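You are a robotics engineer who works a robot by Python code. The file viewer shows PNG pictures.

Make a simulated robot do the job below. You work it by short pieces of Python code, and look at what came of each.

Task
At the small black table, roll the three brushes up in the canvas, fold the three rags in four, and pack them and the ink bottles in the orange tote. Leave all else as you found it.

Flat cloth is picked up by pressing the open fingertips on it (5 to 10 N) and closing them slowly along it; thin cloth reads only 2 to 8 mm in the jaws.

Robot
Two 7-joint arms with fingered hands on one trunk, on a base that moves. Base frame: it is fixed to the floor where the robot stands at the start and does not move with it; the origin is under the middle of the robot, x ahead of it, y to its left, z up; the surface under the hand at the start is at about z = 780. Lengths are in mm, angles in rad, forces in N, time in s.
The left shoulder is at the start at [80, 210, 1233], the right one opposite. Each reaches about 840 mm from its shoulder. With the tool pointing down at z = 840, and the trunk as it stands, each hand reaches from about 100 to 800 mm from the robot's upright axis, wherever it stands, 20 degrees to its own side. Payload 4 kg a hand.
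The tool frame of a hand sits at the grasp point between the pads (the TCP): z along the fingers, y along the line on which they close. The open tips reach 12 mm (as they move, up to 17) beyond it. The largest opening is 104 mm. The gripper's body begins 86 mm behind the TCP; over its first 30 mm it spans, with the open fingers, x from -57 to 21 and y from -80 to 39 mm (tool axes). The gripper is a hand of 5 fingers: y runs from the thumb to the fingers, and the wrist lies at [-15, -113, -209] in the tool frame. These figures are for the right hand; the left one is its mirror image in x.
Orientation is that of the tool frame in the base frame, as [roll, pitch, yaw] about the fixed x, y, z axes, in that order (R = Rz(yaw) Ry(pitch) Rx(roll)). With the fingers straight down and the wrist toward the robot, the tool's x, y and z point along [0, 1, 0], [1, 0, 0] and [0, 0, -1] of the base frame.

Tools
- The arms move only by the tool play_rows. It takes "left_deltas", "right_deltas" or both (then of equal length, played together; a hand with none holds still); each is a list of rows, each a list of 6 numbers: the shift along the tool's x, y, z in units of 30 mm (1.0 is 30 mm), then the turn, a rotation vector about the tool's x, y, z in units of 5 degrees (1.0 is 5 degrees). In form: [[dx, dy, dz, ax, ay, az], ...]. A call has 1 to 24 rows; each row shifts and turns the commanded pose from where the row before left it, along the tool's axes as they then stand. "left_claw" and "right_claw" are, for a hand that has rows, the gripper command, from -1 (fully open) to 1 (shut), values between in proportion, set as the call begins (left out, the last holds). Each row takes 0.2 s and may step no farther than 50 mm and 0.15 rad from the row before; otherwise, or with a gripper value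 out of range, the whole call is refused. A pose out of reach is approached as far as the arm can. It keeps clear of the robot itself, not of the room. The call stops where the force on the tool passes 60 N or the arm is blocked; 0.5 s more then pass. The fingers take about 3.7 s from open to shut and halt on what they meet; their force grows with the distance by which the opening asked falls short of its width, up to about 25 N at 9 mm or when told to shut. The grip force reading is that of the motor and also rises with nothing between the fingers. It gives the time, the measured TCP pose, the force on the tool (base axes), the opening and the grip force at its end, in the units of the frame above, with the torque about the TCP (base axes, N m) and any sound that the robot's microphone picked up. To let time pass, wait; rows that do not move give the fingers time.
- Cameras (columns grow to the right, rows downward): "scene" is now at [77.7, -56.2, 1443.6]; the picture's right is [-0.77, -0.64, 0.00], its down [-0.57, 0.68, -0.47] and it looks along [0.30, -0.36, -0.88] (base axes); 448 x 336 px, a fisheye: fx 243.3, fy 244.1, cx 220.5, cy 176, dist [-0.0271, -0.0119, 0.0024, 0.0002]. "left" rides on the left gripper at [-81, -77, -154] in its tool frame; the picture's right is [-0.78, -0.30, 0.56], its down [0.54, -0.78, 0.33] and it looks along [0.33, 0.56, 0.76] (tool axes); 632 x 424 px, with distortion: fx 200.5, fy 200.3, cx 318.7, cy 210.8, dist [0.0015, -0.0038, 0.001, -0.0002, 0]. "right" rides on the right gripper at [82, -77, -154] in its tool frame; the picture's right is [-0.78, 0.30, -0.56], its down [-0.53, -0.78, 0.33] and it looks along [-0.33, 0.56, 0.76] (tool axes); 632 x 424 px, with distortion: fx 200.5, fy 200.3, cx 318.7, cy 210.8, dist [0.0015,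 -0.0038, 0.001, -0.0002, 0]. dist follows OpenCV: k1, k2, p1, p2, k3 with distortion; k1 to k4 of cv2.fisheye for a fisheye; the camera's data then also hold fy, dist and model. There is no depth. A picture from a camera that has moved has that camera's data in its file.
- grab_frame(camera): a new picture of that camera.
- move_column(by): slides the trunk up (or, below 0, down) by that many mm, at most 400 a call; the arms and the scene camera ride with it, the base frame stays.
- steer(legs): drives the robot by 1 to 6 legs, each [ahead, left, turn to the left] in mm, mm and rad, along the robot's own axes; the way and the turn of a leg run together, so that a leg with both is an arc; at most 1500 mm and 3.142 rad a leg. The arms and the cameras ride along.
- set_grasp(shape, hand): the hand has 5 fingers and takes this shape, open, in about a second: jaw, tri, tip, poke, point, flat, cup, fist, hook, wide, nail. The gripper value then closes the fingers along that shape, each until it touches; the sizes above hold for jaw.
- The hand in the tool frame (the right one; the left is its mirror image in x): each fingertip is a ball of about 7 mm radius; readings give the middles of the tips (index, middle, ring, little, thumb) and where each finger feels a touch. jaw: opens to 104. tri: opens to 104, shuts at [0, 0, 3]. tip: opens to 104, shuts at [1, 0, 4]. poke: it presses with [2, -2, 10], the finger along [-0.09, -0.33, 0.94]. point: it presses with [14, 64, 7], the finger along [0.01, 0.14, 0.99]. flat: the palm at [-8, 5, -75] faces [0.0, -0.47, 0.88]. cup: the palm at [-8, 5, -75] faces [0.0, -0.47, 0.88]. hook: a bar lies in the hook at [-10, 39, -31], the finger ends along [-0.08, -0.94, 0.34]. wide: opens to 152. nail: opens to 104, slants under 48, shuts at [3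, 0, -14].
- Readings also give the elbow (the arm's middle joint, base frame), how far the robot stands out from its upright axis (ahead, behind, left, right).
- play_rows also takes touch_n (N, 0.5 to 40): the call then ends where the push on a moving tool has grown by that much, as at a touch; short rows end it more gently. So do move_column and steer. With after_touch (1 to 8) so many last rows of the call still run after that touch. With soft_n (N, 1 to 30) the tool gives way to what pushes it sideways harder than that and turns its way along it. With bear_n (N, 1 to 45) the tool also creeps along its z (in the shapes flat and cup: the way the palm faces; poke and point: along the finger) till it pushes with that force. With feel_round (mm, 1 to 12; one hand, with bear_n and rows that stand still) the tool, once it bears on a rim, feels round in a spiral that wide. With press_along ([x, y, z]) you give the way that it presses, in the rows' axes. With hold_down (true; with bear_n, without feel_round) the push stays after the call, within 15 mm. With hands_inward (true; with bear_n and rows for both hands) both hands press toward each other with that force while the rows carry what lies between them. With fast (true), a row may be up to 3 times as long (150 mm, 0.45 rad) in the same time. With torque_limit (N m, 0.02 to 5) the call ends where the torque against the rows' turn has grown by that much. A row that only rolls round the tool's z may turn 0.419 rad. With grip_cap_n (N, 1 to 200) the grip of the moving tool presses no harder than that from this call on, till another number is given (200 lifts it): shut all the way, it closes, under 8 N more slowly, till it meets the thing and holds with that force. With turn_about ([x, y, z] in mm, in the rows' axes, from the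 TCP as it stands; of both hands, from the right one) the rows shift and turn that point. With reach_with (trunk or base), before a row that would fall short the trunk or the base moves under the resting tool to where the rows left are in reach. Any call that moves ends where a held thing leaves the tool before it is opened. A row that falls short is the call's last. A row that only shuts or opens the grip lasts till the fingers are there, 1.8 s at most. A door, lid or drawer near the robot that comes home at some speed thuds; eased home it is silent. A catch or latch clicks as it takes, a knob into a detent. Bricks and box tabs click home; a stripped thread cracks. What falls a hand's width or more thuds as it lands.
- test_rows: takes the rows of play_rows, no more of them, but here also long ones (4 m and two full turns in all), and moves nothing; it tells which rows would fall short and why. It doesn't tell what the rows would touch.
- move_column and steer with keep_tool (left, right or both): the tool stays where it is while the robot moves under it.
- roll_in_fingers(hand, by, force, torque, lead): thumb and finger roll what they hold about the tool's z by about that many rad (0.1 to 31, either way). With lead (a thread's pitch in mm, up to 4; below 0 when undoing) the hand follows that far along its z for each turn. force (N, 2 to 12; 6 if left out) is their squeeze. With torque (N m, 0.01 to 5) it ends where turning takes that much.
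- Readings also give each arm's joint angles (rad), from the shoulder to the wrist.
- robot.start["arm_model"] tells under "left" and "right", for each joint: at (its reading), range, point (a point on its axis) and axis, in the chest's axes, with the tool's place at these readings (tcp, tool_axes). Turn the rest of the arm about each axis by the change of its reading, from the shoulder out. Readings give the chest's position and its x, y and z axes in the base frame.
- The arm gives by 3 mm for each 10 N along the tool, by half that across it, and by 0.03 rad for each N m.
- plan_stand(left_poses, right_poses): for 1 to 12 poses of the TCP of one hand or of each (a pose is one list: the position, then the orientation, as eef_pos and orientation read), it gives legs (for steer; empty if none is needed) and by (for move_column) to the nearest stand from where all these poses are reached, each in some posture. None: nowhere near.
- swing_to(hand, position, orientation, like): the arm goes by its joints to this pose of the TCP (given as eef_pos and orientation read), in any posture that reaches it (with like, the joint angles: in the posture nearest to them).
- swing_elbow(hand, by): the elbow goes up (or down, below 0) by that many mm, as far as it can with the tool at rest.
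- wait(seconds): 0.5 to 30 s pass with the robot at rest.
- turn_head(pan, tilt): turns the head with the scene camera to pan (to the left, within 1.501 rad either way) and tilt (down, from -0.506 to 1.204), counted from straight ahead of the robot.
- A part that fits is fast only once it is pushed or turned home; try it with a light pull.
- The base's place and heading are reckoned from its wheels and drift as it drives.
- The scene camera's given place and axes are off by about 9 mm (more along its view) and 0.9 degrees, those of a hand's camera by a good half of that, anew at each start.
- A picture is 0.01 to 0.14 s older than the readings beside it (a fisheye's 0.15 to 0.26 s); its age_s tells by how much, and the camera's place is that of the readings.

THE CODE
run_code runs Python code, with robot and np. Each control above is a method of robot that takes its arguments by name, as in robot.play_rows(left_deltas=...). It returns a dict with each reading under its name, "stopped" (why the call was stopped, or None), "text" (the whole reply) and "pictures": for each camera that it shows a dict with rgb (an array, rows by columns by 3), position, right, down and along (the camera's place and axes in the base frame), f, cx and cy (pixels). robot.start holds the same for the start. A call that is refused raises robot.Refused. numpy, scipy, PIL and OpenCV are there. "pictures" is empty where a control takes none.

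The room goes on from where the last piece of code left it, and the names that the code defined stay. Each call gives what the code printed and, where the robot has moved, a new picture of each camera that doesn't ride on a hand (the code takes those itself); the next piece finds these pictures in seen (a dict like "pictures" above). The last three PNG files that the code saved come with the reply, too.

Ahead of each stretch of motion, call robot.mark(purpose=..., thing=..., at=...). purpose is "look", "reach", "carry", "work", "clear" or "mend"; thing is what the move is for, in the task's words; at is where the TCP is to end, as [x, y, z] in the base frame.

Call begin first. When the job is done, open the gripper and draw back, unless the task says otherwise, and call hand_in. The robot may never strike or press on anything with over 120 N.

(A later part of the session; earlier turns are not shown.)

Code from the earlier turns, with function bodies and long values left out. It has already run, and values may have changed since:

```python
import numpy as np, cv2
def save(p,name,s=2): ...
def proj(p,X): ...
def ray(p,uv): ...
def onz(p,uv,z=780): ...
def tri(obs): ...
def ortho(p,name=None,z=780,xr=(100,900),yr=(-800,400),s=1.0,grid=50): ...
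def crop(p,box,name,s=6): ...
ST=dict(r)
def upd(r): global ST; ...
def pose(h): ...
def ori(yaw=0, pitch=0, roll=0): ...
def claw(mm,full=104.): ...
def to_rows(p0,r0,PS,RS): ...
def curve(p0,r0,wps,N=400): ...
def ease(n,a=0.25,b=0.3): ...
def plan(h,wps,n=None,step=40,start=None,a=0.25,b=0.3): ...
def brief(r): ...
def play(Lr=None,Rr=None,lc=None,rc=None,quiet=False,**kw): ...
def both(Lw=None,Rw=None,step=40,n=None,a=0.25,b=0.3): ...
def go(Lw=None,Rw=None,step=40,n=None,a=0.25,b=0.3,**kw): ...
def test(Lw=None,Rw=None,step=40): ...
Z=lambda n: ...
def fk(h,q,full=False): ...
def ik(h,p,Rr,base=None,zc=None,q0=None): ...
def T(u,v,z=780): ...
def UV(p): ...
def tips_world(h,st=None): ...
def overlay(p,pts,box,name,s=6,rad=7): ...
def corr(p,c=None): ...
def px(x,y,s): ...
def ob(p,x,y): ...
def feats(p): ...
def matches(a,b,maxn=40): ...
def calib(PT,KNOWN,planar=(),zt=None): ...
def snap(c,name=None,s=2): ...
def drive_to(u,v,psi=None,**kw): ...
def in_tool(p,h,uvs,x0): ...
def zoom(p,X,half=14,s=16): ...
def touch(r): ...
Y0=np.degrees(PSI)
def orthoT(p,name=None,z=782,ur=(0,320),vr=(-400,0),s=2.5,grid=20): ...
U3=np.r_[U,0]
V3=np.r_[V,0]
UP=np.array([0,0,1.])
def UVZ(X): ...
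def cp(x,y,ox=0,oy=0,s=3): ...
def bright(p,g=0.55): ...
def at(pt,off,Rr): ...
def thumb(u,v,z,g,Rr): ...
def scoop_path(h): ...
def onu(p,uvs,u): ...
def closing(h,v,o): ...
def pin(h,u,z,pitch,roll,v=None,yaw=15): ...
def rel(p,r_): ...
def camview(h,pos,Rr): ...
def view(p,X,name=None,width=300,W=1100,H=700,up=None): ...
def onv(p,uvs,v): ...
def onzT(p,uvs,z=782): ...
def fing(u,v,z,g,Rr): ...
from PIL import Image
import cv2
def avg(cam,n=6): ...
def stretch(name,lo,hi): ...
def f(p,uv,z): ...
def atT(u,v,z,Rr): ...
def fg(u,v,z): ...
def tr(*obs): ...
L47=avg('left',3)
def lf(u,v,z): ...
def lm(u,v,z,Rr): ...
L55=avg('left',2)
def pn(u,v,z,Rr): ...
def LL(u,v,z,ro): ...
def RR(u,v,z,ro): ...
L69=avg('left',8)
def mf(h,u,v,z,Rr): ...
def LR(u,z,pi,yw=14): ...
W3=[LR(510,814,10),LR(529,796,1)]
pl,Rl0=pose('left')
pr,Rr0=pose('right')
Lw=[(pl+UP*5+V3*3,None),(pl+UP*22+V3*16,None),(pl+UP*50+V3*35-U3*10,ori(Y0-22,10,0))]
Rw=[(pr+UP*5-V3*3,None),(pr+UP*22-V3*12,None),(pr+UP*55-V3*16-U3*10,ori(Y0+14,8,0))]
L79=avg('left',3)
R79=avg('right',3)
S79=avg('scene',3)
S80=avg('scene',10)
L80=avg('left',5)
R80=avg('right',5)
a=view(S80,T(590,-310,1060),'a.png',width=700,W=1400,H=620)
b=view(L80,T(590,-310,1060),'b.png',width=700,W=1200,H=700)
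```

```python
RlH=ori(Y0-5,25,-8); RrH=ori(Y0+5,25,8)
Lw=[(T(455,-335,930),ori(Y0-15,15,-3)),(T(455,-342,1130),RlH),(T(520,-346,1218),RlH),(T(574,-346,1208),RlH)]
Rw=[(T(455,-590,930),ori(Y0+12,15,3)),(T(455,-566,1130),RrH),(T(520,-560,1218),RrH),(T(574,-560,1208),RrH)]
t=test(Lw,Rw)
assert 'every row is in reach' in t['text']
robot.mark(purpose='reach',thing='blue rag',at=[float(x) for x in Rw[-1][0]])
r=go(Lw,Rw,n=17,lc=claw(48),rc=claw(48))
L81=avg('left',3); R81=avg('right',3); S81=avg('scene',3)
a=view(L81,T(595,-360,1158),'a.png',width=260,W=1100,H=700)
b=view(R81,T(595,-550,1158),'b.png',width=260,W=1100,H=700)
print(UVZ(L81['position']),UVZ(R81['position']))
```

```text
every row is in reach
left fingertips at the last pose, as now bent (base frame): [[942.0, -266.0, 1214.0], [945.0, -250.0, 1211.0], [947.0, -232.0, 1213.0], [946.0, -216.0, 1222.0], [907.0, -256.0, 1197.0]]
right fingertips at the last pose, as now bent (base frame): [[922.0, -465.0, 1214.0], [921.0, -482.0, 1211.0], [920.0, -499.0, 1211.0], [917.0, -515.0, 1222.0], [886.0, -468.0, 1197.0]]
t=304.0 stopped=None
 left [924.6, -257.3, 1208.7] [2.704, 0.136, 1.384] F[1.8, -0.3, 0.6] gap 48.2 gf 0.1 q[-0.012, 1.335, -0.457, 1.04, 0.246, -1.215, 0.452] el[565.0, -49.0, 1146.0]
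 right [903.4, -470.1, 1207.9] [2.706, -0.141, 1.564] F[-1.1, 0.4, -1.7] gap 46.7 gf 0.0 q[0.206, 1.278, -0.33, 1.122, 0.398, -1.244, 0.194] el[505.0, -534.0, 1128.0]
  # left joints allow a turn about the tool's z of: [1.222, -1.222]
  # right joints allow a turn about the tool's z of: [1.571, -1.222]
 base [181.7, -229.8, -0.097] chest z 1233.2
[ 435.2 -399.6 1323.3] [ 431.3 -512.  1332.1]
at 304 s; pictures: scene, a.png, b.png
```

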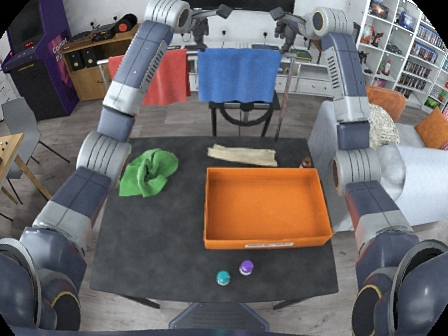

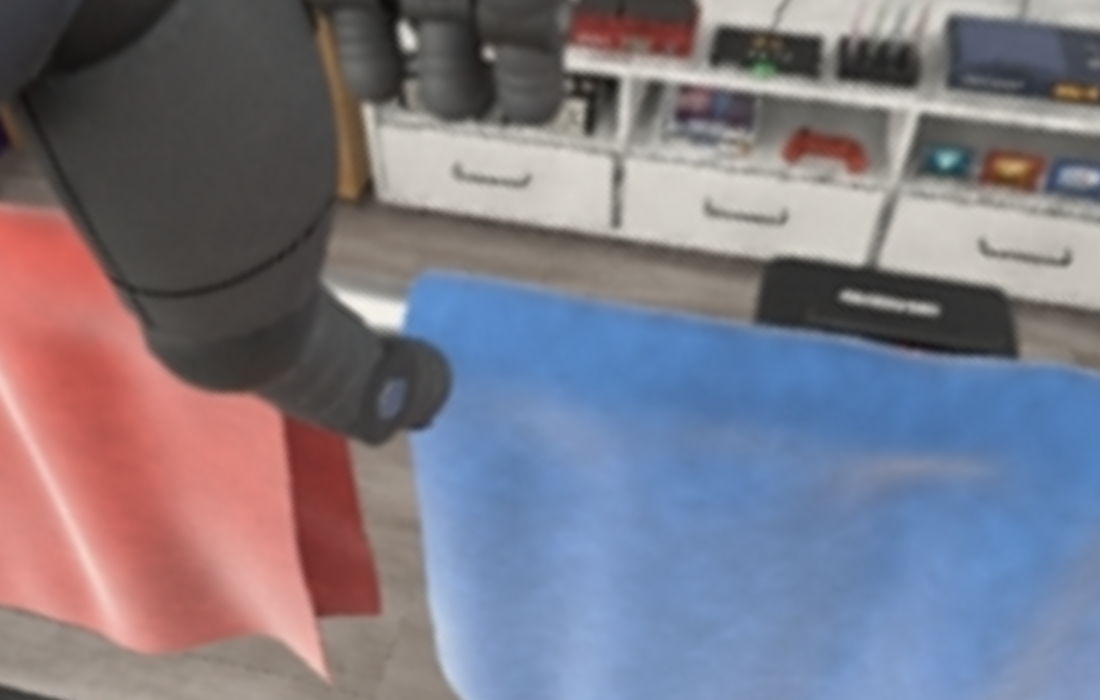

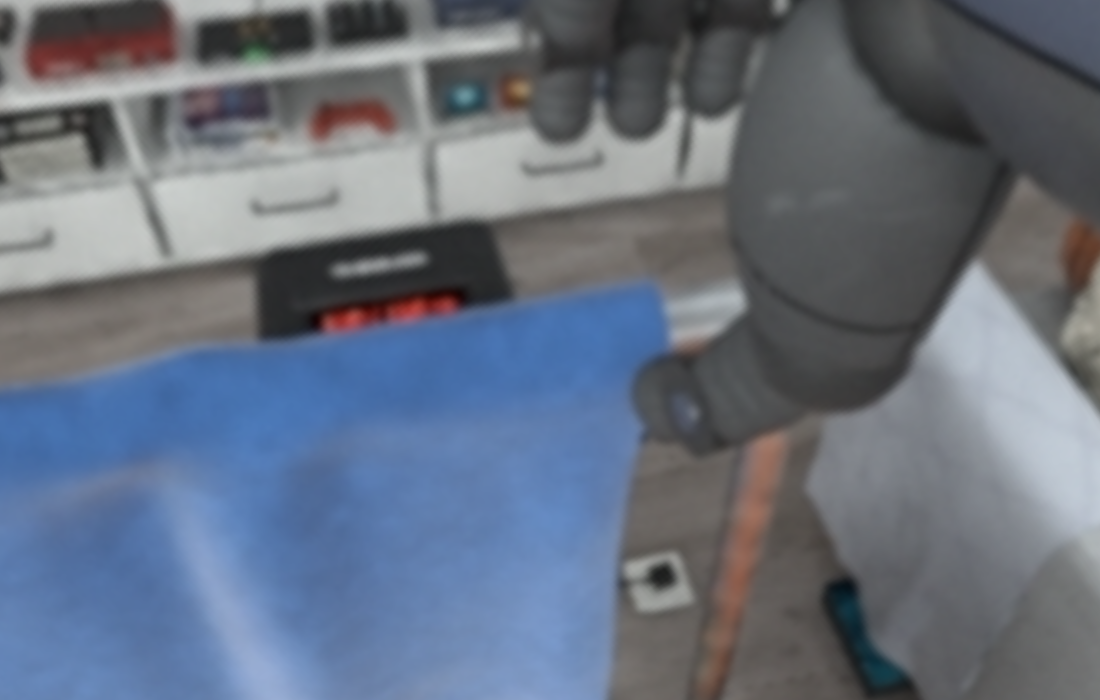

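```python
import time
L82=avg('left',5); R82=avg('right',5); S82=avg('scene',5)
Image.fromarray(L82['rgb']).resize((1264,848),Image.LANCZOS).save('l.png')
Image.fromarray(R82['rgb']).resize((1264,848),Image.LANCZOS).save('r.png')
Image.fromarray(S82['rgb']).resize((1344,1008),Image.LANCZOS).save('s.png')
for h in ('left','right'):
    print(h,np.round(UVZ(pose(h)[0]),1), ST[h+'_opening'] if h+'_opening' in ST else None)
    print(np.round([UVZ(t) for t in tips_world(h)],1))
print([k for k in ST.keys()])
print(np.round(UVZ(L82['position']),1),np.round(UVZ(R82['position']),1),np.round(UVZ(S82['position']),1))
```

```text
left [ 573.5 -346.6 1208.7] None
[[ 603.3 -353.6 1219.3]
 [ 604.  -337.  1216.6]
 [ 604.2 -319.1 1218.7]
 [ 602.5 -303.6 1227.7]
 [ 546.1 -346.5 1193.4]]
right [ 573.7 -560.4 1207.9] None
[[ 603.4 -553.5 1217.8]
 [ 604.8 -569.9 1215.8]
 [ 605.2 -587.8 1217.6]
 [ 602.9 -603.3 1226.3]
 [ 545.6 -560.2 1192.4]]
['stopped', 'text', 'time_s', 'left_eef_pos', 'left_orientation', 'left_wrist_force', 'left_moment', 'left_finger_gap', 'left_finger_force', 'left_shape', 'left_fingertips', 'left_joint angles', 'left_elbow', 'right_eef_pos', 'right_orientation', 'right_wrist_force', 'right_moment', 'right_finger_gap', 'right_finger_force', 'right_shape', 'right_fingertips', 'right_joint angles', 'right_elbow', 'trunk travel left (down, up)', 'robot x, y, heading', 'stands out', 'chest position', 'chest axes', 'head pan, tilt', 'pictures', "left joints allow a turn about the tool's z of", "right joints allow a turn about the tool's z of", 'left_mean force', 'right_mean force', 'right_touch', 'left_touch']
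[ 435.2 -399.6 1323.3] [ 431.3 -512.  1332.1] [ -62.9 -399.3 1470.4]
at 304 s; pictures: l.png, r.png, s.png
```

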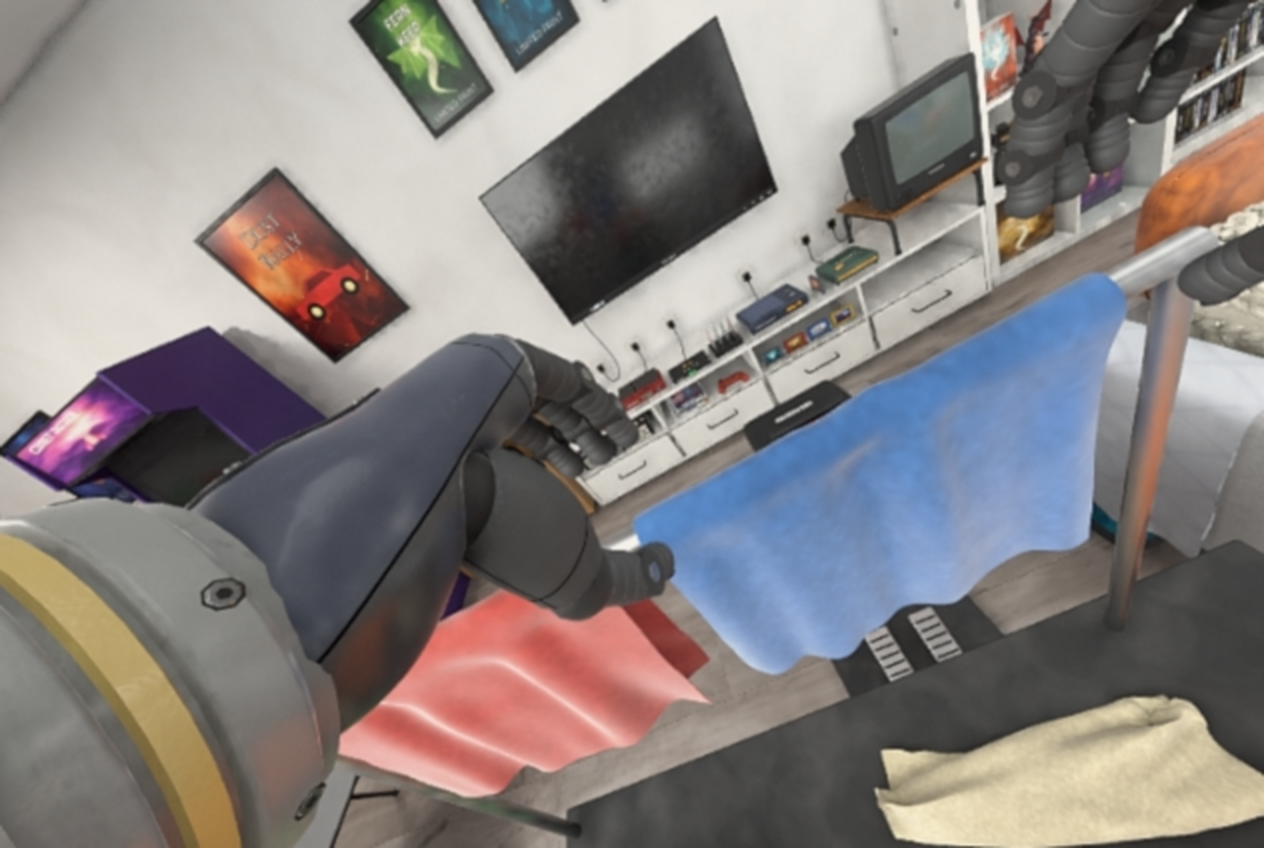

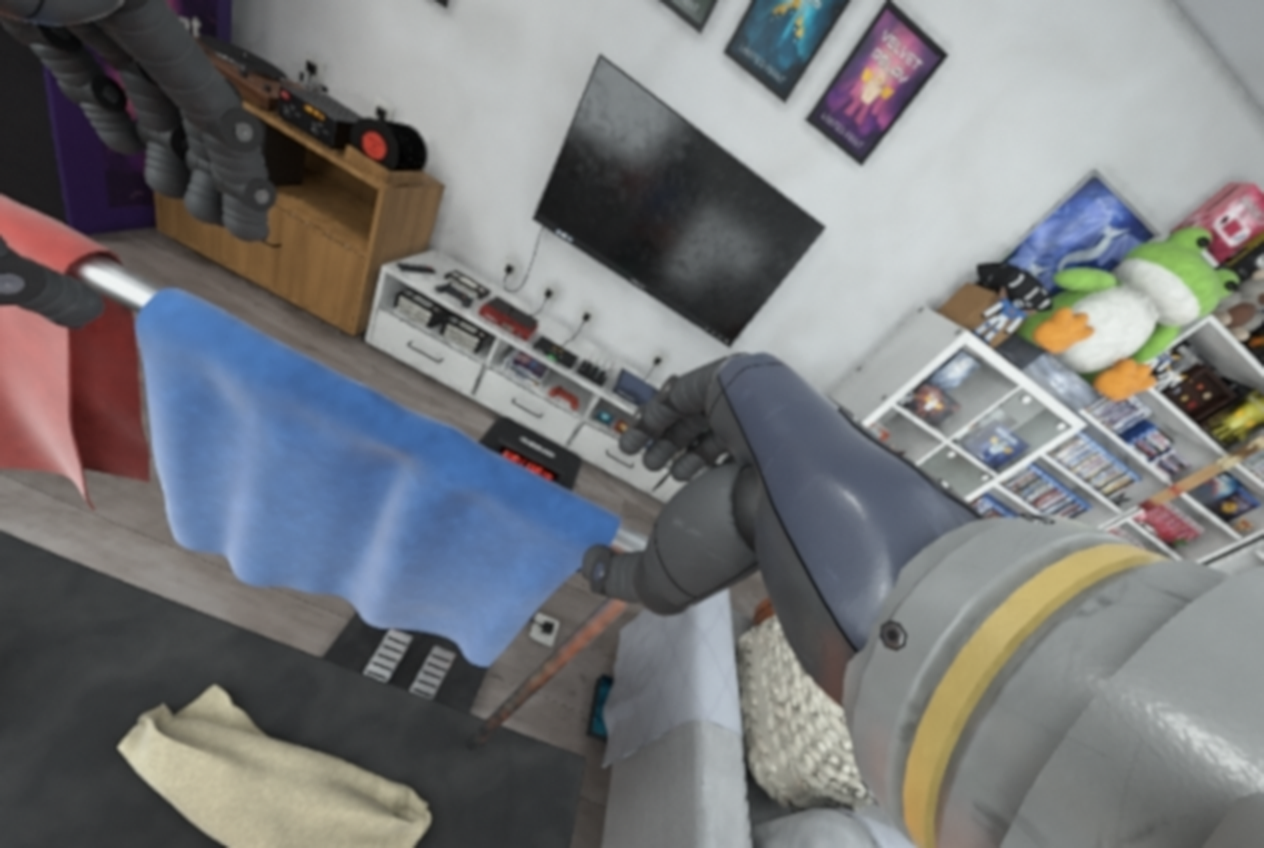

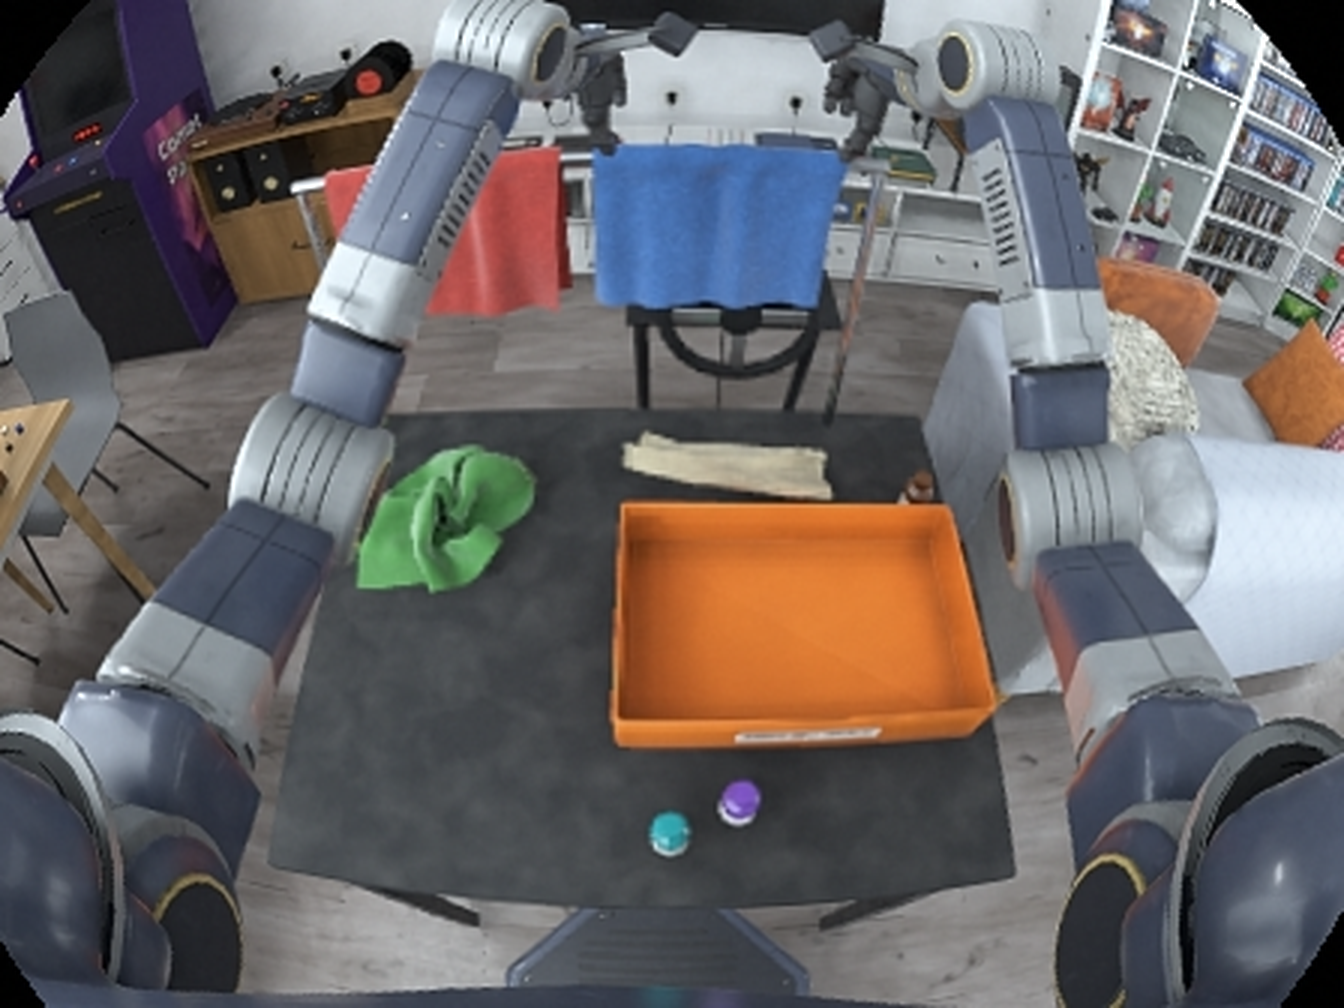

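```python
aL=view(L82,T(595,-328,1160),None,width=120,W=600,H=500)
aR=view(R82,T(595,-328,1160),None,width=120,W=600,H=500)
bL=view(L82,T(595,-578,1160),None,width=120,W=600,H=500)
bR=view(R82,T(595,-578,1160),None,width=120,W=600,H=500)
def gridim(q):
    im=q['rgb'].copy()
    for x in range(0,im.shape[1],50):
        cv2.line(im,(x,0),(x,8),(255,255,0),1); cv2.putText(im,str(x),(x+2,18),0,0.35,(255,255,0),1)
    for y in range(0,im.shape[0],50):
        cv2.line(im,(0,y),(8,y),(255,255,0),1); cv2.putText(im,str(y),(10,y+4),0,0.35,(255,255,0),1)
    return im
Image.fromarray(np.vstack([np.hstack([gridim(aL),gridim(aR)]),np.hstack([gridim(bL),gridim(bR)])])).save('a.png')
```

```text
at 304 s; pictures: a.png
```

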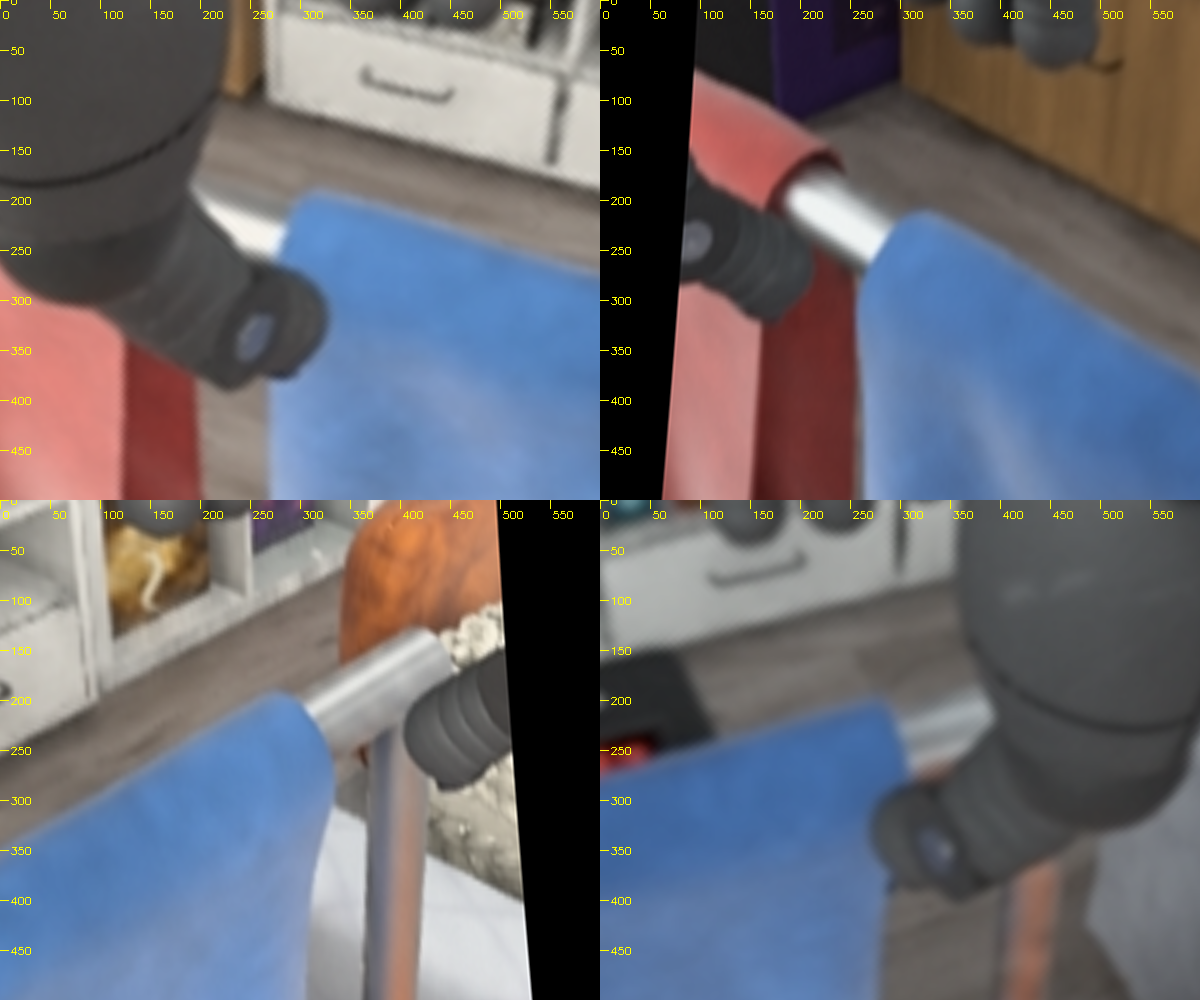

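```python
print(tr((aL,(280,240)),(aR,(280,246))))
print(tr((bL,(318,231)),(bR,(298,245))))
print(tr((aL,(305,192)),(aR,(315,212))))
print(tr((bL,(280,192)),(bR,(284,202))))
# scene cam for the top line
c=view(S82,T(595,-450,1160),'c.png',width=400,W=1200,H=750)
```

```text
(array([ 594.2, -323.7, 1160.3]), ([1.1, 1.1],))
(array([ 587.1, -574.4, 1169.8]), ([0.0, 0.0],))
(array([ 602.3, -325.4, 1166.4]), ([1.7, 1.7],))
(array([ 597. , -575.2, 1173.2]), ([0.9, 0.9],))
at 304 s; pictures: c.png
```

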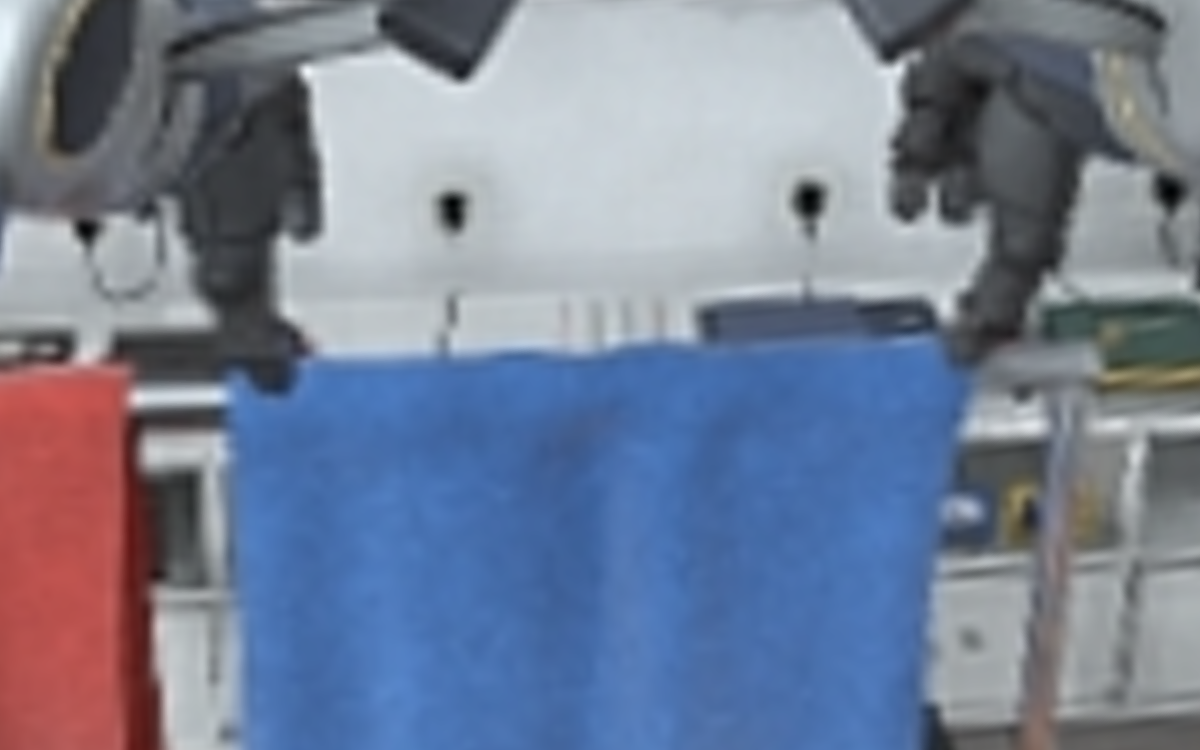

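```python
tl=tips_world('left'); trr=tips_world('right')
print(proj(c,tl[4]),proj(c,trr[4]))
for u,z in [(600,1155),(596,1160),(593,1164)]:
    print(u,z,proj(c,T(u,-315,z)).round(),proj(c,T(u,-590,z)).round(),'aL',proj(aL,T(u,-318,z)).round(),'aR',proj(aR,T(u,-318,z)).round(),'bL',proj(bL,T(u,-585,z)).round(),'bR',proj(bR,T(u,-585,z)).round())
print('thumb own', proj(aL,tl[4]).round(), proj(bR,trr[4]).round(), 'cross',proj(aR,tl[4]).round(),proj(bL,trr[4]).round(), 'idx',proj(aR,tl[0]).round(),proj(bL,trr[0]).round())
```

```text
[[272.25157038 354.86808069]] [[966.3186325  336.44987276]]
600 1155 [[194. 396.]] [[1008.  369.]] aL [[266. 239.]] aR [[286. 240.]] bL [[305. 247.]] bR [[322. 243.]]
596 1160 [[191. 387.]] [[1013.  360.]] aL [[257. 233.]] aR [[271. 227.]] bL [[319. 234.]] bR [[330. 238.]]
593 1164 [[189. 380.]] [[1016.  353.]] aL [[250. 228.]] aR [[260. 216.]] bL [[331. 223.]] bR [[337. 233.]]
thumb own [[279. 325.]] [[313. 339.]] cross [[150. 245.]] [[454. 246.]] idx [[437.  10.]] [[167.  11.]]
at 304 s; pictures: none, as the robot has not moved
```

```python
Lw=[(T(597,-345,1158.5),RlH)]; Rw=[(T(596,-554,1160),RrH)]
t=test(Lw,Rw)
if 'every row is in reach' in t['text']:
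    robot.mark(purpose='reach',thing='blue rag',at=[float(x) for x in Lw[0][0]])
    r=go(Lw,Rw,n=6,lc=claw(44),rc=claw(44))
    L83=avg('left',4); R83=avg('right',4)
    aL=view(L83,T(595,-335,1160),None,width=120,W=600,H=500)
    aR=view(R83,T(595,-335,1160),None,width=120,W=600,H=500)
    bL=view(L83,T(595,-565,1160),None,width=120,W=600,H=500)
    bR=view(R83,T(595,-565,1160),None,width=120,W=600,H=500)
    Image.fromarray(np.vstack([np.hstack([gridim(aL),gridim(aR)]),np.hstack([gridim(bL),gridim(bR)])])).save('a.png')
    for h in ('left','right'): print(np.round([UVZ(t) for t in tips_world(h)],1), ST.get(h+'_touch'))
```

```text
every row is in reach
left fingertips at the last pose, as now bent (base frame): [[976.0, -268.0, 1168.0], [979.0, -252.0, 1166.0], [982.0, -235.0, 1168.0], [981.0, -219.0, 1177.0], [920.0, -255.0, 1142.0]]
right fingertips at the last pose, as now bent (base frame): [[956.0, -462.0, 1171.0], [955.0, -479.0, 1168.0], [954.0, -496.0, 1170.0], [950.0, -511.0, 1179.0], [898.0, -463.0, 1144.0]]
t=305.5 stopped=None
 left [948.5, -258.0, 1157.6] [2.706, 0.144, 1.375] F[-1.1, 0.5, 1.2] gap 44.1 gf 0.0 q[-0.014, 1.265, -0.459, 0.955, 0.237, -1.065, 0.431] el[558.0, -49.0, 1126.0]
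 right [926.3, -465.7, 1160.2] [2.699, -0.139, 1.556] F[0.9, -1.6, 0.4] gap 44.1 gf 0.0 q[0.18, 1.204, -0.342, 1.054, 0.363, -1.103, 0.188] el[499.0, -526.0, 1108.0]
  # left joints allow a turn about the tool's z of: [1.222, -1.222]
  # right joints allow a turn about the tool's z of: [1.396, -1.222]
 base [181.7, -229.8, -0.097] chest z 1233.2
[[ 624.1 -353.1 1166.5]
 [ 625.4 -335.4 1165.1]
 [ 627.5 -318.5 1166.4]
 [ 625.9 -301.3 1175.9]
 [ 571.3 -344.6 1142.2]] [None, None, None, None, [-2.7, -14.8, 12.4]]
[[ 624.4 -546.6 1169.9]
 [ 626.5 -563.3 1167.8]
 [ 626.1 -580.5 1169. ]
 [ 624.7 -596.6 1178.7]
 [ 570.  -554.1 1144.4]] [None, None, None, None, [0.8, -15.4, 12.6]]
at 306 s; pictures: scene, a.png
```

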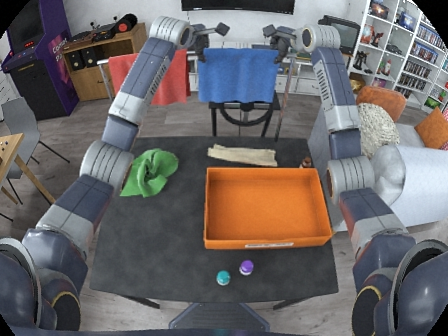

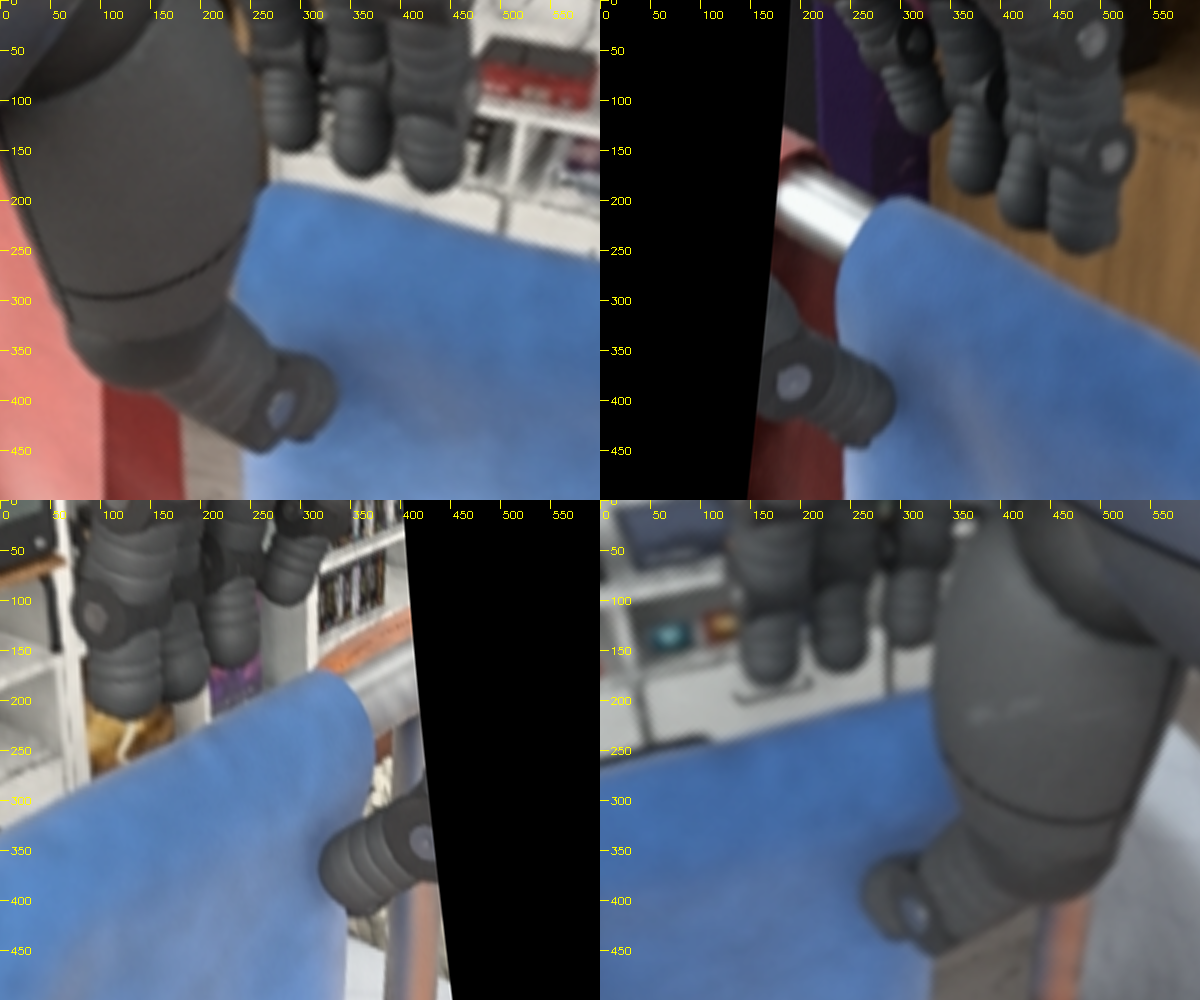

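```python
print(r.get('left_touch'),r.get('right_touch'))
tl=tips_world('left'); trr=tips_world('right')
print('own L',proj(aL,tl).round(),'\nown R',proj(bR,trr).round(),'\ncross aR',proj(aR,tl).round(),'\ncross bL',proj(bL,trr).round())
print(tr((aL,(272,184)),(aR,(296,196))))
# same camera, two heights
aL0=view(L82,T(595,-328,1160),None,width=120,W=600,H=500); aR0=view(R82,T(595,-328,1160),None,width=120,W=600,H=500)
bL0=view(L82,T(595,-578,1160),None,width=120,W=600,H=500); bR0=view(R82,T(595,-578,1160),None,width=120,W=600,H=500)
print(tr((aL0,(305,192)),(aR0,(315,212)),(aL,(272,184)),(aR,(296,196))))
print(tr((bL0,(280,192)),(bR0,(284,202)),(bL,(325,171))))
for u,z in [(600,1155),(596,1160),(593,1164)]:
    print(u,z,'aL',proj(aL,T(u,-350,z)).round(),'aR',proj(aR,T(u,-318,z)).round(),'bL',proj(bL,T(u,-585,z)).round(),'bR',proj(bR,T(u,-550,z)).round())
```

```text
None None
own L [[434. 171.]
 [358. 156.]
 [292. 130.]
 [219.  82.]
 [295. 406.]] 
own R [[164. 154.]
 [235. 141.]
 [309. 121.]
 [378.  71.]
 [299. 405.]] 
cross aR [[469. 210.]
 [411. 185.]
 [365. 150.]
 [309.  90.]
 [237. 389.]] 
cross bL [[127. 196.]
 [178. 177.]
 [234. 147.]
 [285.  87.]
 [367. 383.]]
(array([ 603. , -324.9, 1166.9]), ([1.2, 1.2],))
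(array([ 602.2, -325.5, 1167. ]), ([1.4, 2.1, 1.6, 0.9],))
(array([ 596.9, -575.2, 1173.3]), ([1.0, 0.8, 0.2],))
600 1155 aL [[378. 274.]] aR [[267. 233.]] bL [[340. 231.]] bR [[222. 273.]]
596 1160 aL [[372. 266.]] aR [[252. 218.]] bL [[356. 215.]] bR [[228. 266.]]
593 1164 aL [[368. 258.]] aR [[240. 205.]] bL [[368. 201.]] bR [[232. 259.]]
at 306 s; pictures: none, as the robot has not moved
```

```python
robot.mark(purpose='work',thing='blue rag',at=[float(x) for x in pose('left')[0]])
r=play(Z(6),Z(6),lc=1,rc=1,grip_cap_n=8)
for h in ('left','right'): print(np.round([UVZ(t) for t in tips_world(h)],1), r.get(h+'_touch'))
def four(name='a.png',Xa=None,Xb=None,w=120):
    global Lx,Rx,aL,aR,bL,bR
    Lx=avg('left',4); Rx=avg('right',4)
    Xa=pose('left')[0] if Xa is None else Xa; Xb=pose('right')[0] if Xb is None else Xb
    aL=view(Lx,Xa,None,width=w,W=600,H=500); aR=view(Rx,Xa,None,width=w,W=600,H=500)
    bL=view(Lx,Xb,None,width=w,W=600,H=500); bR=view(Rx,Xb,None,width=w,W=600,H=500)
    Image.fromarray(np.vstack([np.hstack([gridim(aL),gridim(aR)]),np.hstack([gridim(bL),gridim(bR)])])).save(name)
four()
```

```text
t=308.7 stopped=None
 left [950.4, -257.9, 1159.2] [2.702, 0.142, 1.379] F[5.1, 0.6, 2.3] gap 5.1 gf 8.2 q[-0.016, 1.269, -0.459, 0.955, 0.234, -1.066, 0.435] el[558.0, -49.0, 1127.0]
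 right [928.0, -466.3, 1162.6] [2.696, -0.136, 1.562] F[3.2, -1.4, 3.3] gap 5.5 gf 8.7 q[0.182, 1.211, -0.342, 1.054, 0.367, -1.103, 0.18] el[499.0, -526.0, 1110.0]
  # left_mean force: [1.7, 0.62, 2.18]
  # left_touch: [-, -, [27.0, 1.8, -2.9], [43.2, 2.9, -12.5], -]
  # right_mean force: [2.19, -1.61, 2.05]
  # right_touch: [[6.7, 3.9, 4.2], -, [-27.3, 3.2, -0.1], [-42.8, 1.2, -10.6], [0.9, -12.1, 1.7]]
  # left joints allow a turn about the tool's z of: [1.222, -1.222]
  # right joints allow a turn about the tool's z of: [1.396, -1.222]
 base [181.7, -229.8, -0.097] chest z 1233.2
[[ 610.8 -353.2 1160.3]
 [ 607.9 -334.2 1156.1]
 [ 606.8 -317.5 1158.8]
 [ 605.5 -299.4 1166.3]
 [ 583.2 -344.9 1147.7]] [None, None, [27.0, 1.8, -2.9], [43.2, 2.9, -12.5], None]
[[ 608.4 -547.4 1163.4]
 [ 610.5 -564.2 1161.4]
 [ 608.8 -581.6 1160. ]
 [ 602.6 -598.4 1169.9]
 [ 582.  -553.9 1150.7]] [[6.7, 3.9, 4.2], None, [-27.3, 3.2, -0.1], [-42.8, 1.2, -10.6], [0.9, -12.1, 1.7]]
at 309 s; pictures: scene, a.png
```

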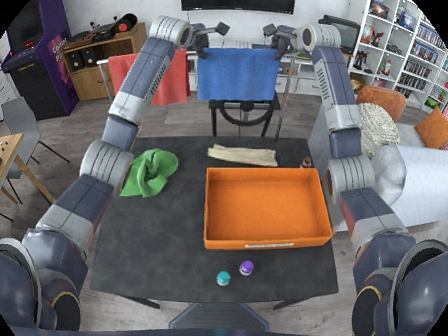

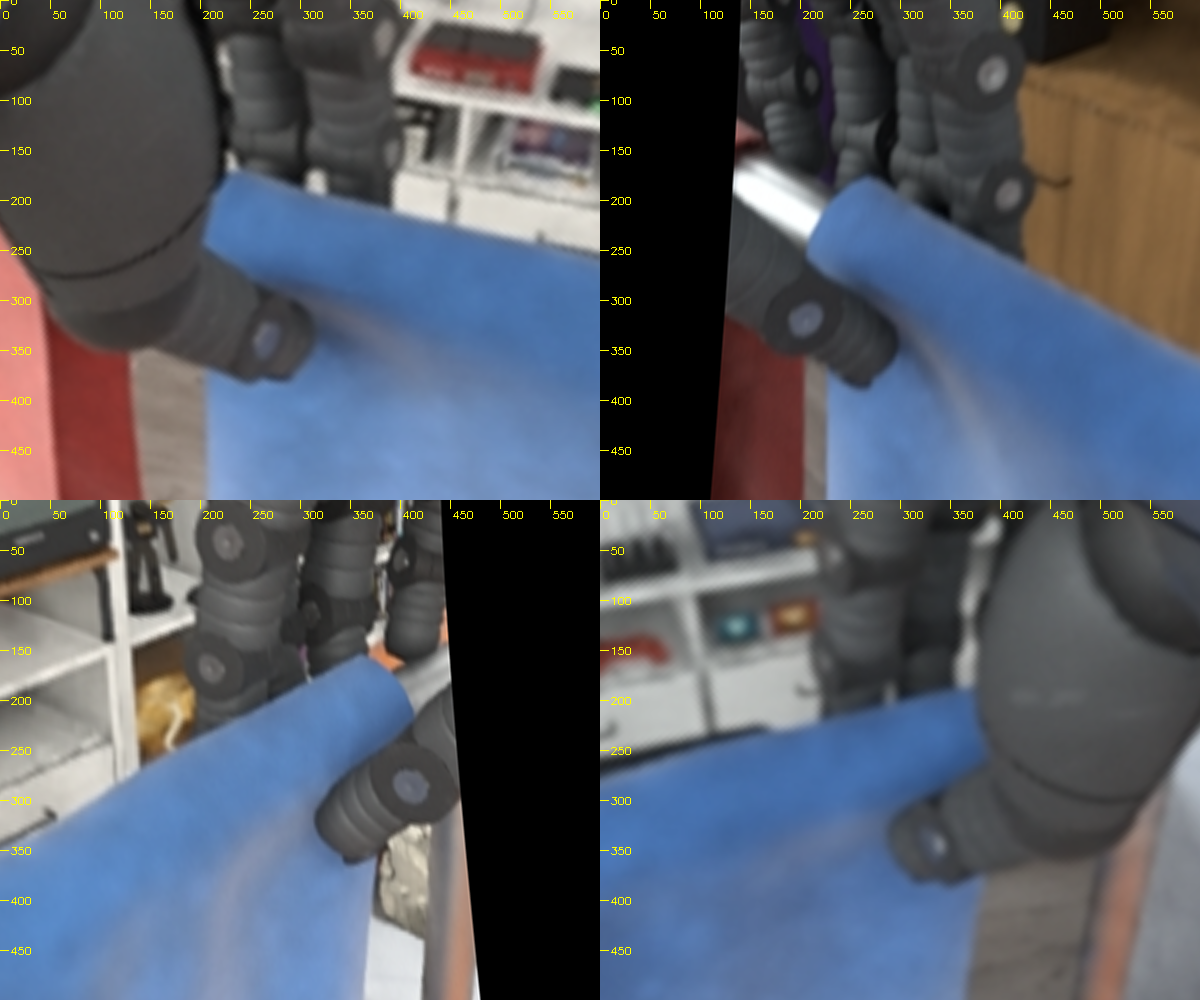

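```python
for h in ('left','right'):
    p,Rr=pose(h); tw=tips_world(h)
    print(h,np.round(UVZ(p),1))
    for i,tc in enumerate(r[h+'_touch']):
        if tc is not None:
            w=p+Rr.apply(tc); d=w-tw[i]; print(i,np.round(UVZ(w),1),np.round(np.linalg.norm(d),1),np.round(UVZ(w+d/np.linalg.norm(d)*6.5),1))
    print(np.round(ST[h+'_fingertips'],1))
print(r['text'])
```

```text
left [ 599.2 -344.6 1159.2]
2 [ 602.1 -317.5 1158.7] 4.7 [ 595.6 -317.6 1158.7]
3 [ 600.6 -300.  1165.5] 4.9 [ 594.2 -300.8 1164.5]
[[ -7.6  11.1   5.2]
 [ 11.5   6.3   4.6]
 [ 27.5   6.1  -1. ]
 [ 44.1   7.6 -11.3]
 [ -0.1 -19.4   3.7]]
right [ 597.8 -554.2 1162.6]
0 [ 602.5 -546.8 1161.4] 6.3 [ 596.4 -546.2 1159.3]
2 [ 603.2 -581.1 1160.4] 5.7 [ 596.7 -580.4 1160.8]
3 [ 598.4 -598.1 1166.8] 5.3 [ 593.2 -597.7 1162.9]
4 [ 587.5 -553.3 1156. ] 7.7 [ 592.2 -552.8 1160.6]
[[  5.9  10.1   4.8]
 [-11.2  10.7   4.8]
 [-28.4   8.1   2.5]
 [-43.1   6.4 -11.7]
 [  0.1 -19.4   4.1]]
time_s: 308.7
left_eef_pos: [950.4, -257.9, 1159.2]
left_orientation: [2.702, 0.142, 1.379]
left_wrist_force: [5.1, 0.6, 2.3]
left_mean force: [1.7, 0.62, 2.18]
left_moment: [-0.16, -0.32, -0.35]
left_finger_gap: 5.1
left_finger_force: 8.2
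left_shape: jaw
left_fingertips: [[-7.6, 11.1, 5.2], [11.5, 6.3, 4.6], [27.5, 6.1, -1.0], [44.1, 7.6, -11.3], [-0.1, -19.4, 3.7]]
left_touch: [-, -, [27.0, 1.8, -2.9], [43.2, 2.9, -12.5], -]
left_joint angles: [-0.016, 1.269, -0.459, 0.955, 0.234, -1.066, 0.435]
left_elbow: [558.0, -49.0, 1127.0]
right_eef_pos: [928.0, -466.3, 1162.6]
right_orientation: [2.696, -0.136, 1.562]
right_wrist_force: [3.2, -1.4, 3.3]
right_mean force: [2.19, -1.61, 2.05]
right_moment: [-0.12, -0.19, 0.09]
right_finger_gap: 5.5
right_finger_force: 8.7
right_shape: jaw
right_fingertips: [[5.9, 10.1, 4.8], [-11.2, 10.7, 4.8], [-28.4, 8.1, 2.5], [-43.1, 6.4, -11.7], [0.1, -19.4, 4.1]]
right_touch: [[6.7, 3.9, 4.2], -, [-27.3, 3.2, -0.1], [-42.8, 1.2, -10.6], [0.9, -12.1, 1.7]]
right_joint angles: [0.182, 1.211, -0.342, 1.054, 0.367, -1.103, 0.18]
right_elbow: [499.0, -526.0, 1110.0]
left joints allow a turn about the tool's z of: [1.222, -1.222]
right joints allow a turn about the tool's z of: [1.396, -1.222]
trunk travel left (down, up): [-608.0, 232.0]
robot x, y, heading: [181.7, -229.8, -0.097]
stands out: [800.0, 270.0, 280.0, 330.0]
chest position: [184.3, -229.0, 1233.2]
chest axes: [[0.9954, -0.0957, -0.0052], [0.0957, 0.9954, 0.0003], [0.0052, -0.0008, 1.0]]
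head pan, tilt: [-0.002, 0.949]
at 309 s; pictures: none, as the robot has not moved
```

```python
pl,Rl_=pose('left'); 
robot.mark(purpose='work',thing='blue rag',at=[float(x) for x in pl-Rl_.apply([0,0,30])])
rows=[[0,0,-1.5/30,0,0,0] for _ in range(20)]
r=play(rows,[list(x) for x in rows],lc=1,rc=1,touch_n=25)
for h in ('left','right'): print(np.round(ST[h+'_fingertips'],1), r.get(h+'_touch'))
four()
```

```text
t=313.3 stopped=None
 left [936.7, -251.6, 1185.1] [2.704, 0.144, 1.382] F[0.1, 0.6, -1.1] gap 0.0 gf 7.8 q[-0.005, 1.295, -0.447, 1.012, 0.243, -1.148, 0.431] el[561.0, -46.0, 1134.0]
 right [913.6, -469.7, 1187.4] [2.699, -0.139, 1.556] F[0.2, 1.1, -3.8] gap 0.0 gf 7.6 q[0.204, 1.244, -0.353, 1.098, 0.387, -1.178, 0.202] el[501.0, -533.0, 1118.9]
  # left joints allow a turn about the tool's z of: [1.222, -1.222]
  # right joints allow a turn about the tool's z of: [1.571, -1.222]
 base [181.6, -229.8, -0.097] chest z 1232.7
[[ -7.3   4.2   3.9]
 [ 10.7   1.7   3.8]
 [ 27.1   4.3  -0.6]
 [ 42.6   4.1 -11.9]
 [ -0.1 -12.2   3.6]] None
[[  6.6   2.9   4.2]
 [-11.    5.4   4. ]
 [-28.3   3.7  -0.3]
 [-41.9   0.6 -12.3]
 [ -0.4 -10.8   2.5]] None
at 315 s; pictures: scene, a.png
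```

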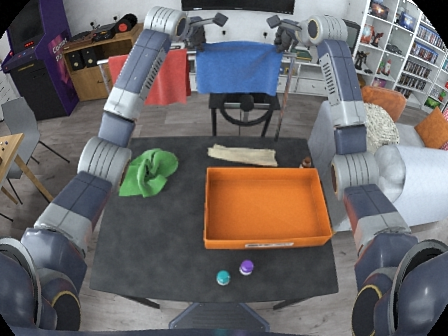

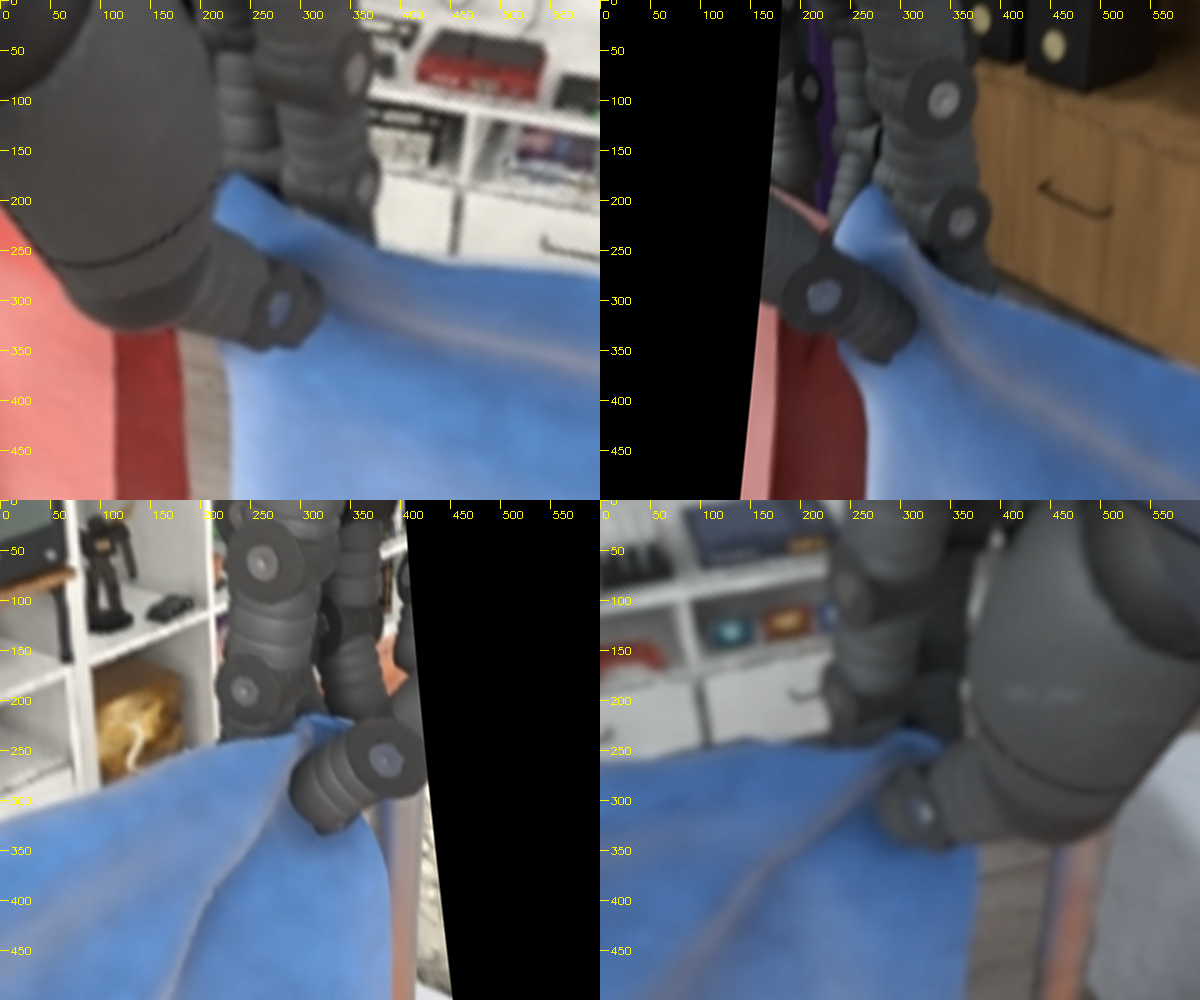

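```python
def RL(p,y=5,ro=8): return ori(Y0-y,p,-ro)
def RR(p,y=5,ro=8): return ori(Y0+y,p,ro)
path=[(548,-449.5,1268,25),(470,-445,1312,25),(350,-415,1270,20),(215,-365,1130,10),(150,-350,1075,5)]
Lw=[(T(u,v+104.5,z),RL(p)) for u,v,z,p in path]; Rw=[(T(u,v-104.5,z),RR(p)) for u,v,z,p in path]
t=test(Lw,Rw)
```

```text
left hand would fall short: row 19, 20, 21 (row 19: the arm would meet the robot's body; short by 14.0 mm and 0.017 rad; the last pose is in reach with the trunk moved by -100.0 mm; with reach_with the robot looks for a place from which the rows are in reach)
left fingertips at the last pose, as now bent (base frame): [[515.0, -122.0, 1072.0], [516.0, -104.0, 1069.0], [522.0, -88.0, 1071.0], [524.0, -72.0, 1081.0], [501.0, -112.0, 1071.0]]
right fingertips at the last pose, as now bent (base frame): [[495.0, -314.0, 1073.0], [497.0, -332.0, 1071.0], [494.0, -349.0, 1072.0], [491.0, -365.0, 1082.0], [481.0, -321.0, 1072.0]]
at 315 s; pictures: scene
```

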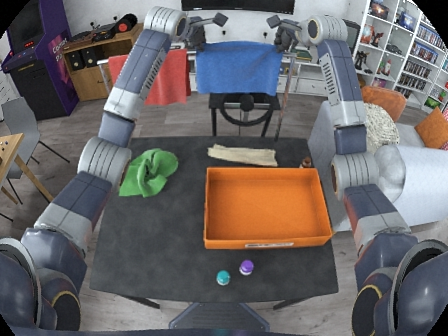

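```python
path=[(548,-449.5,1268,25),(470,-445,1312,25),(360,-415,1260,18),(240,-360,1090,3)]
Lw=[(T(u,v+104.5,z),RL(p)) for u,v,z,p in path]; Rw=[(T(u,v-104.5,z),RR(p)) for u,v,z,p in path]
lay=[(120,-175,1010,-5),(95,-175,975,-8),(130,-175,915,-12),(200,-175,845,-18),(280,-175,803,-22)]
Lw2=[(T(u+55,v-175+104.5,z),RL(p)) for u,v,z,p in lay]; Rw2=[(T(u+55,v-175-104.5,z),RR(p)) for u,v,z,p in lay]
def test2(Lw,Rw,n=24):
    Lr,Rr=both(Lw,Rw,n=n,a=0.01,b=0.01); a={}
    if Lr:a['left_deltas']=Lr
    if Rr:a['right_deltas']=Rr
    t=robot.test_rows(**a); print('\n'.join(l for l in t['text'].split('\n') if 'fingertips at the last' not in l)); return 'every row is in reach' in t['text']
test2(Lw+Lw2,Rw+Rw2)
```

```text
every row is in reach
at 315 s; pictures: scene
```

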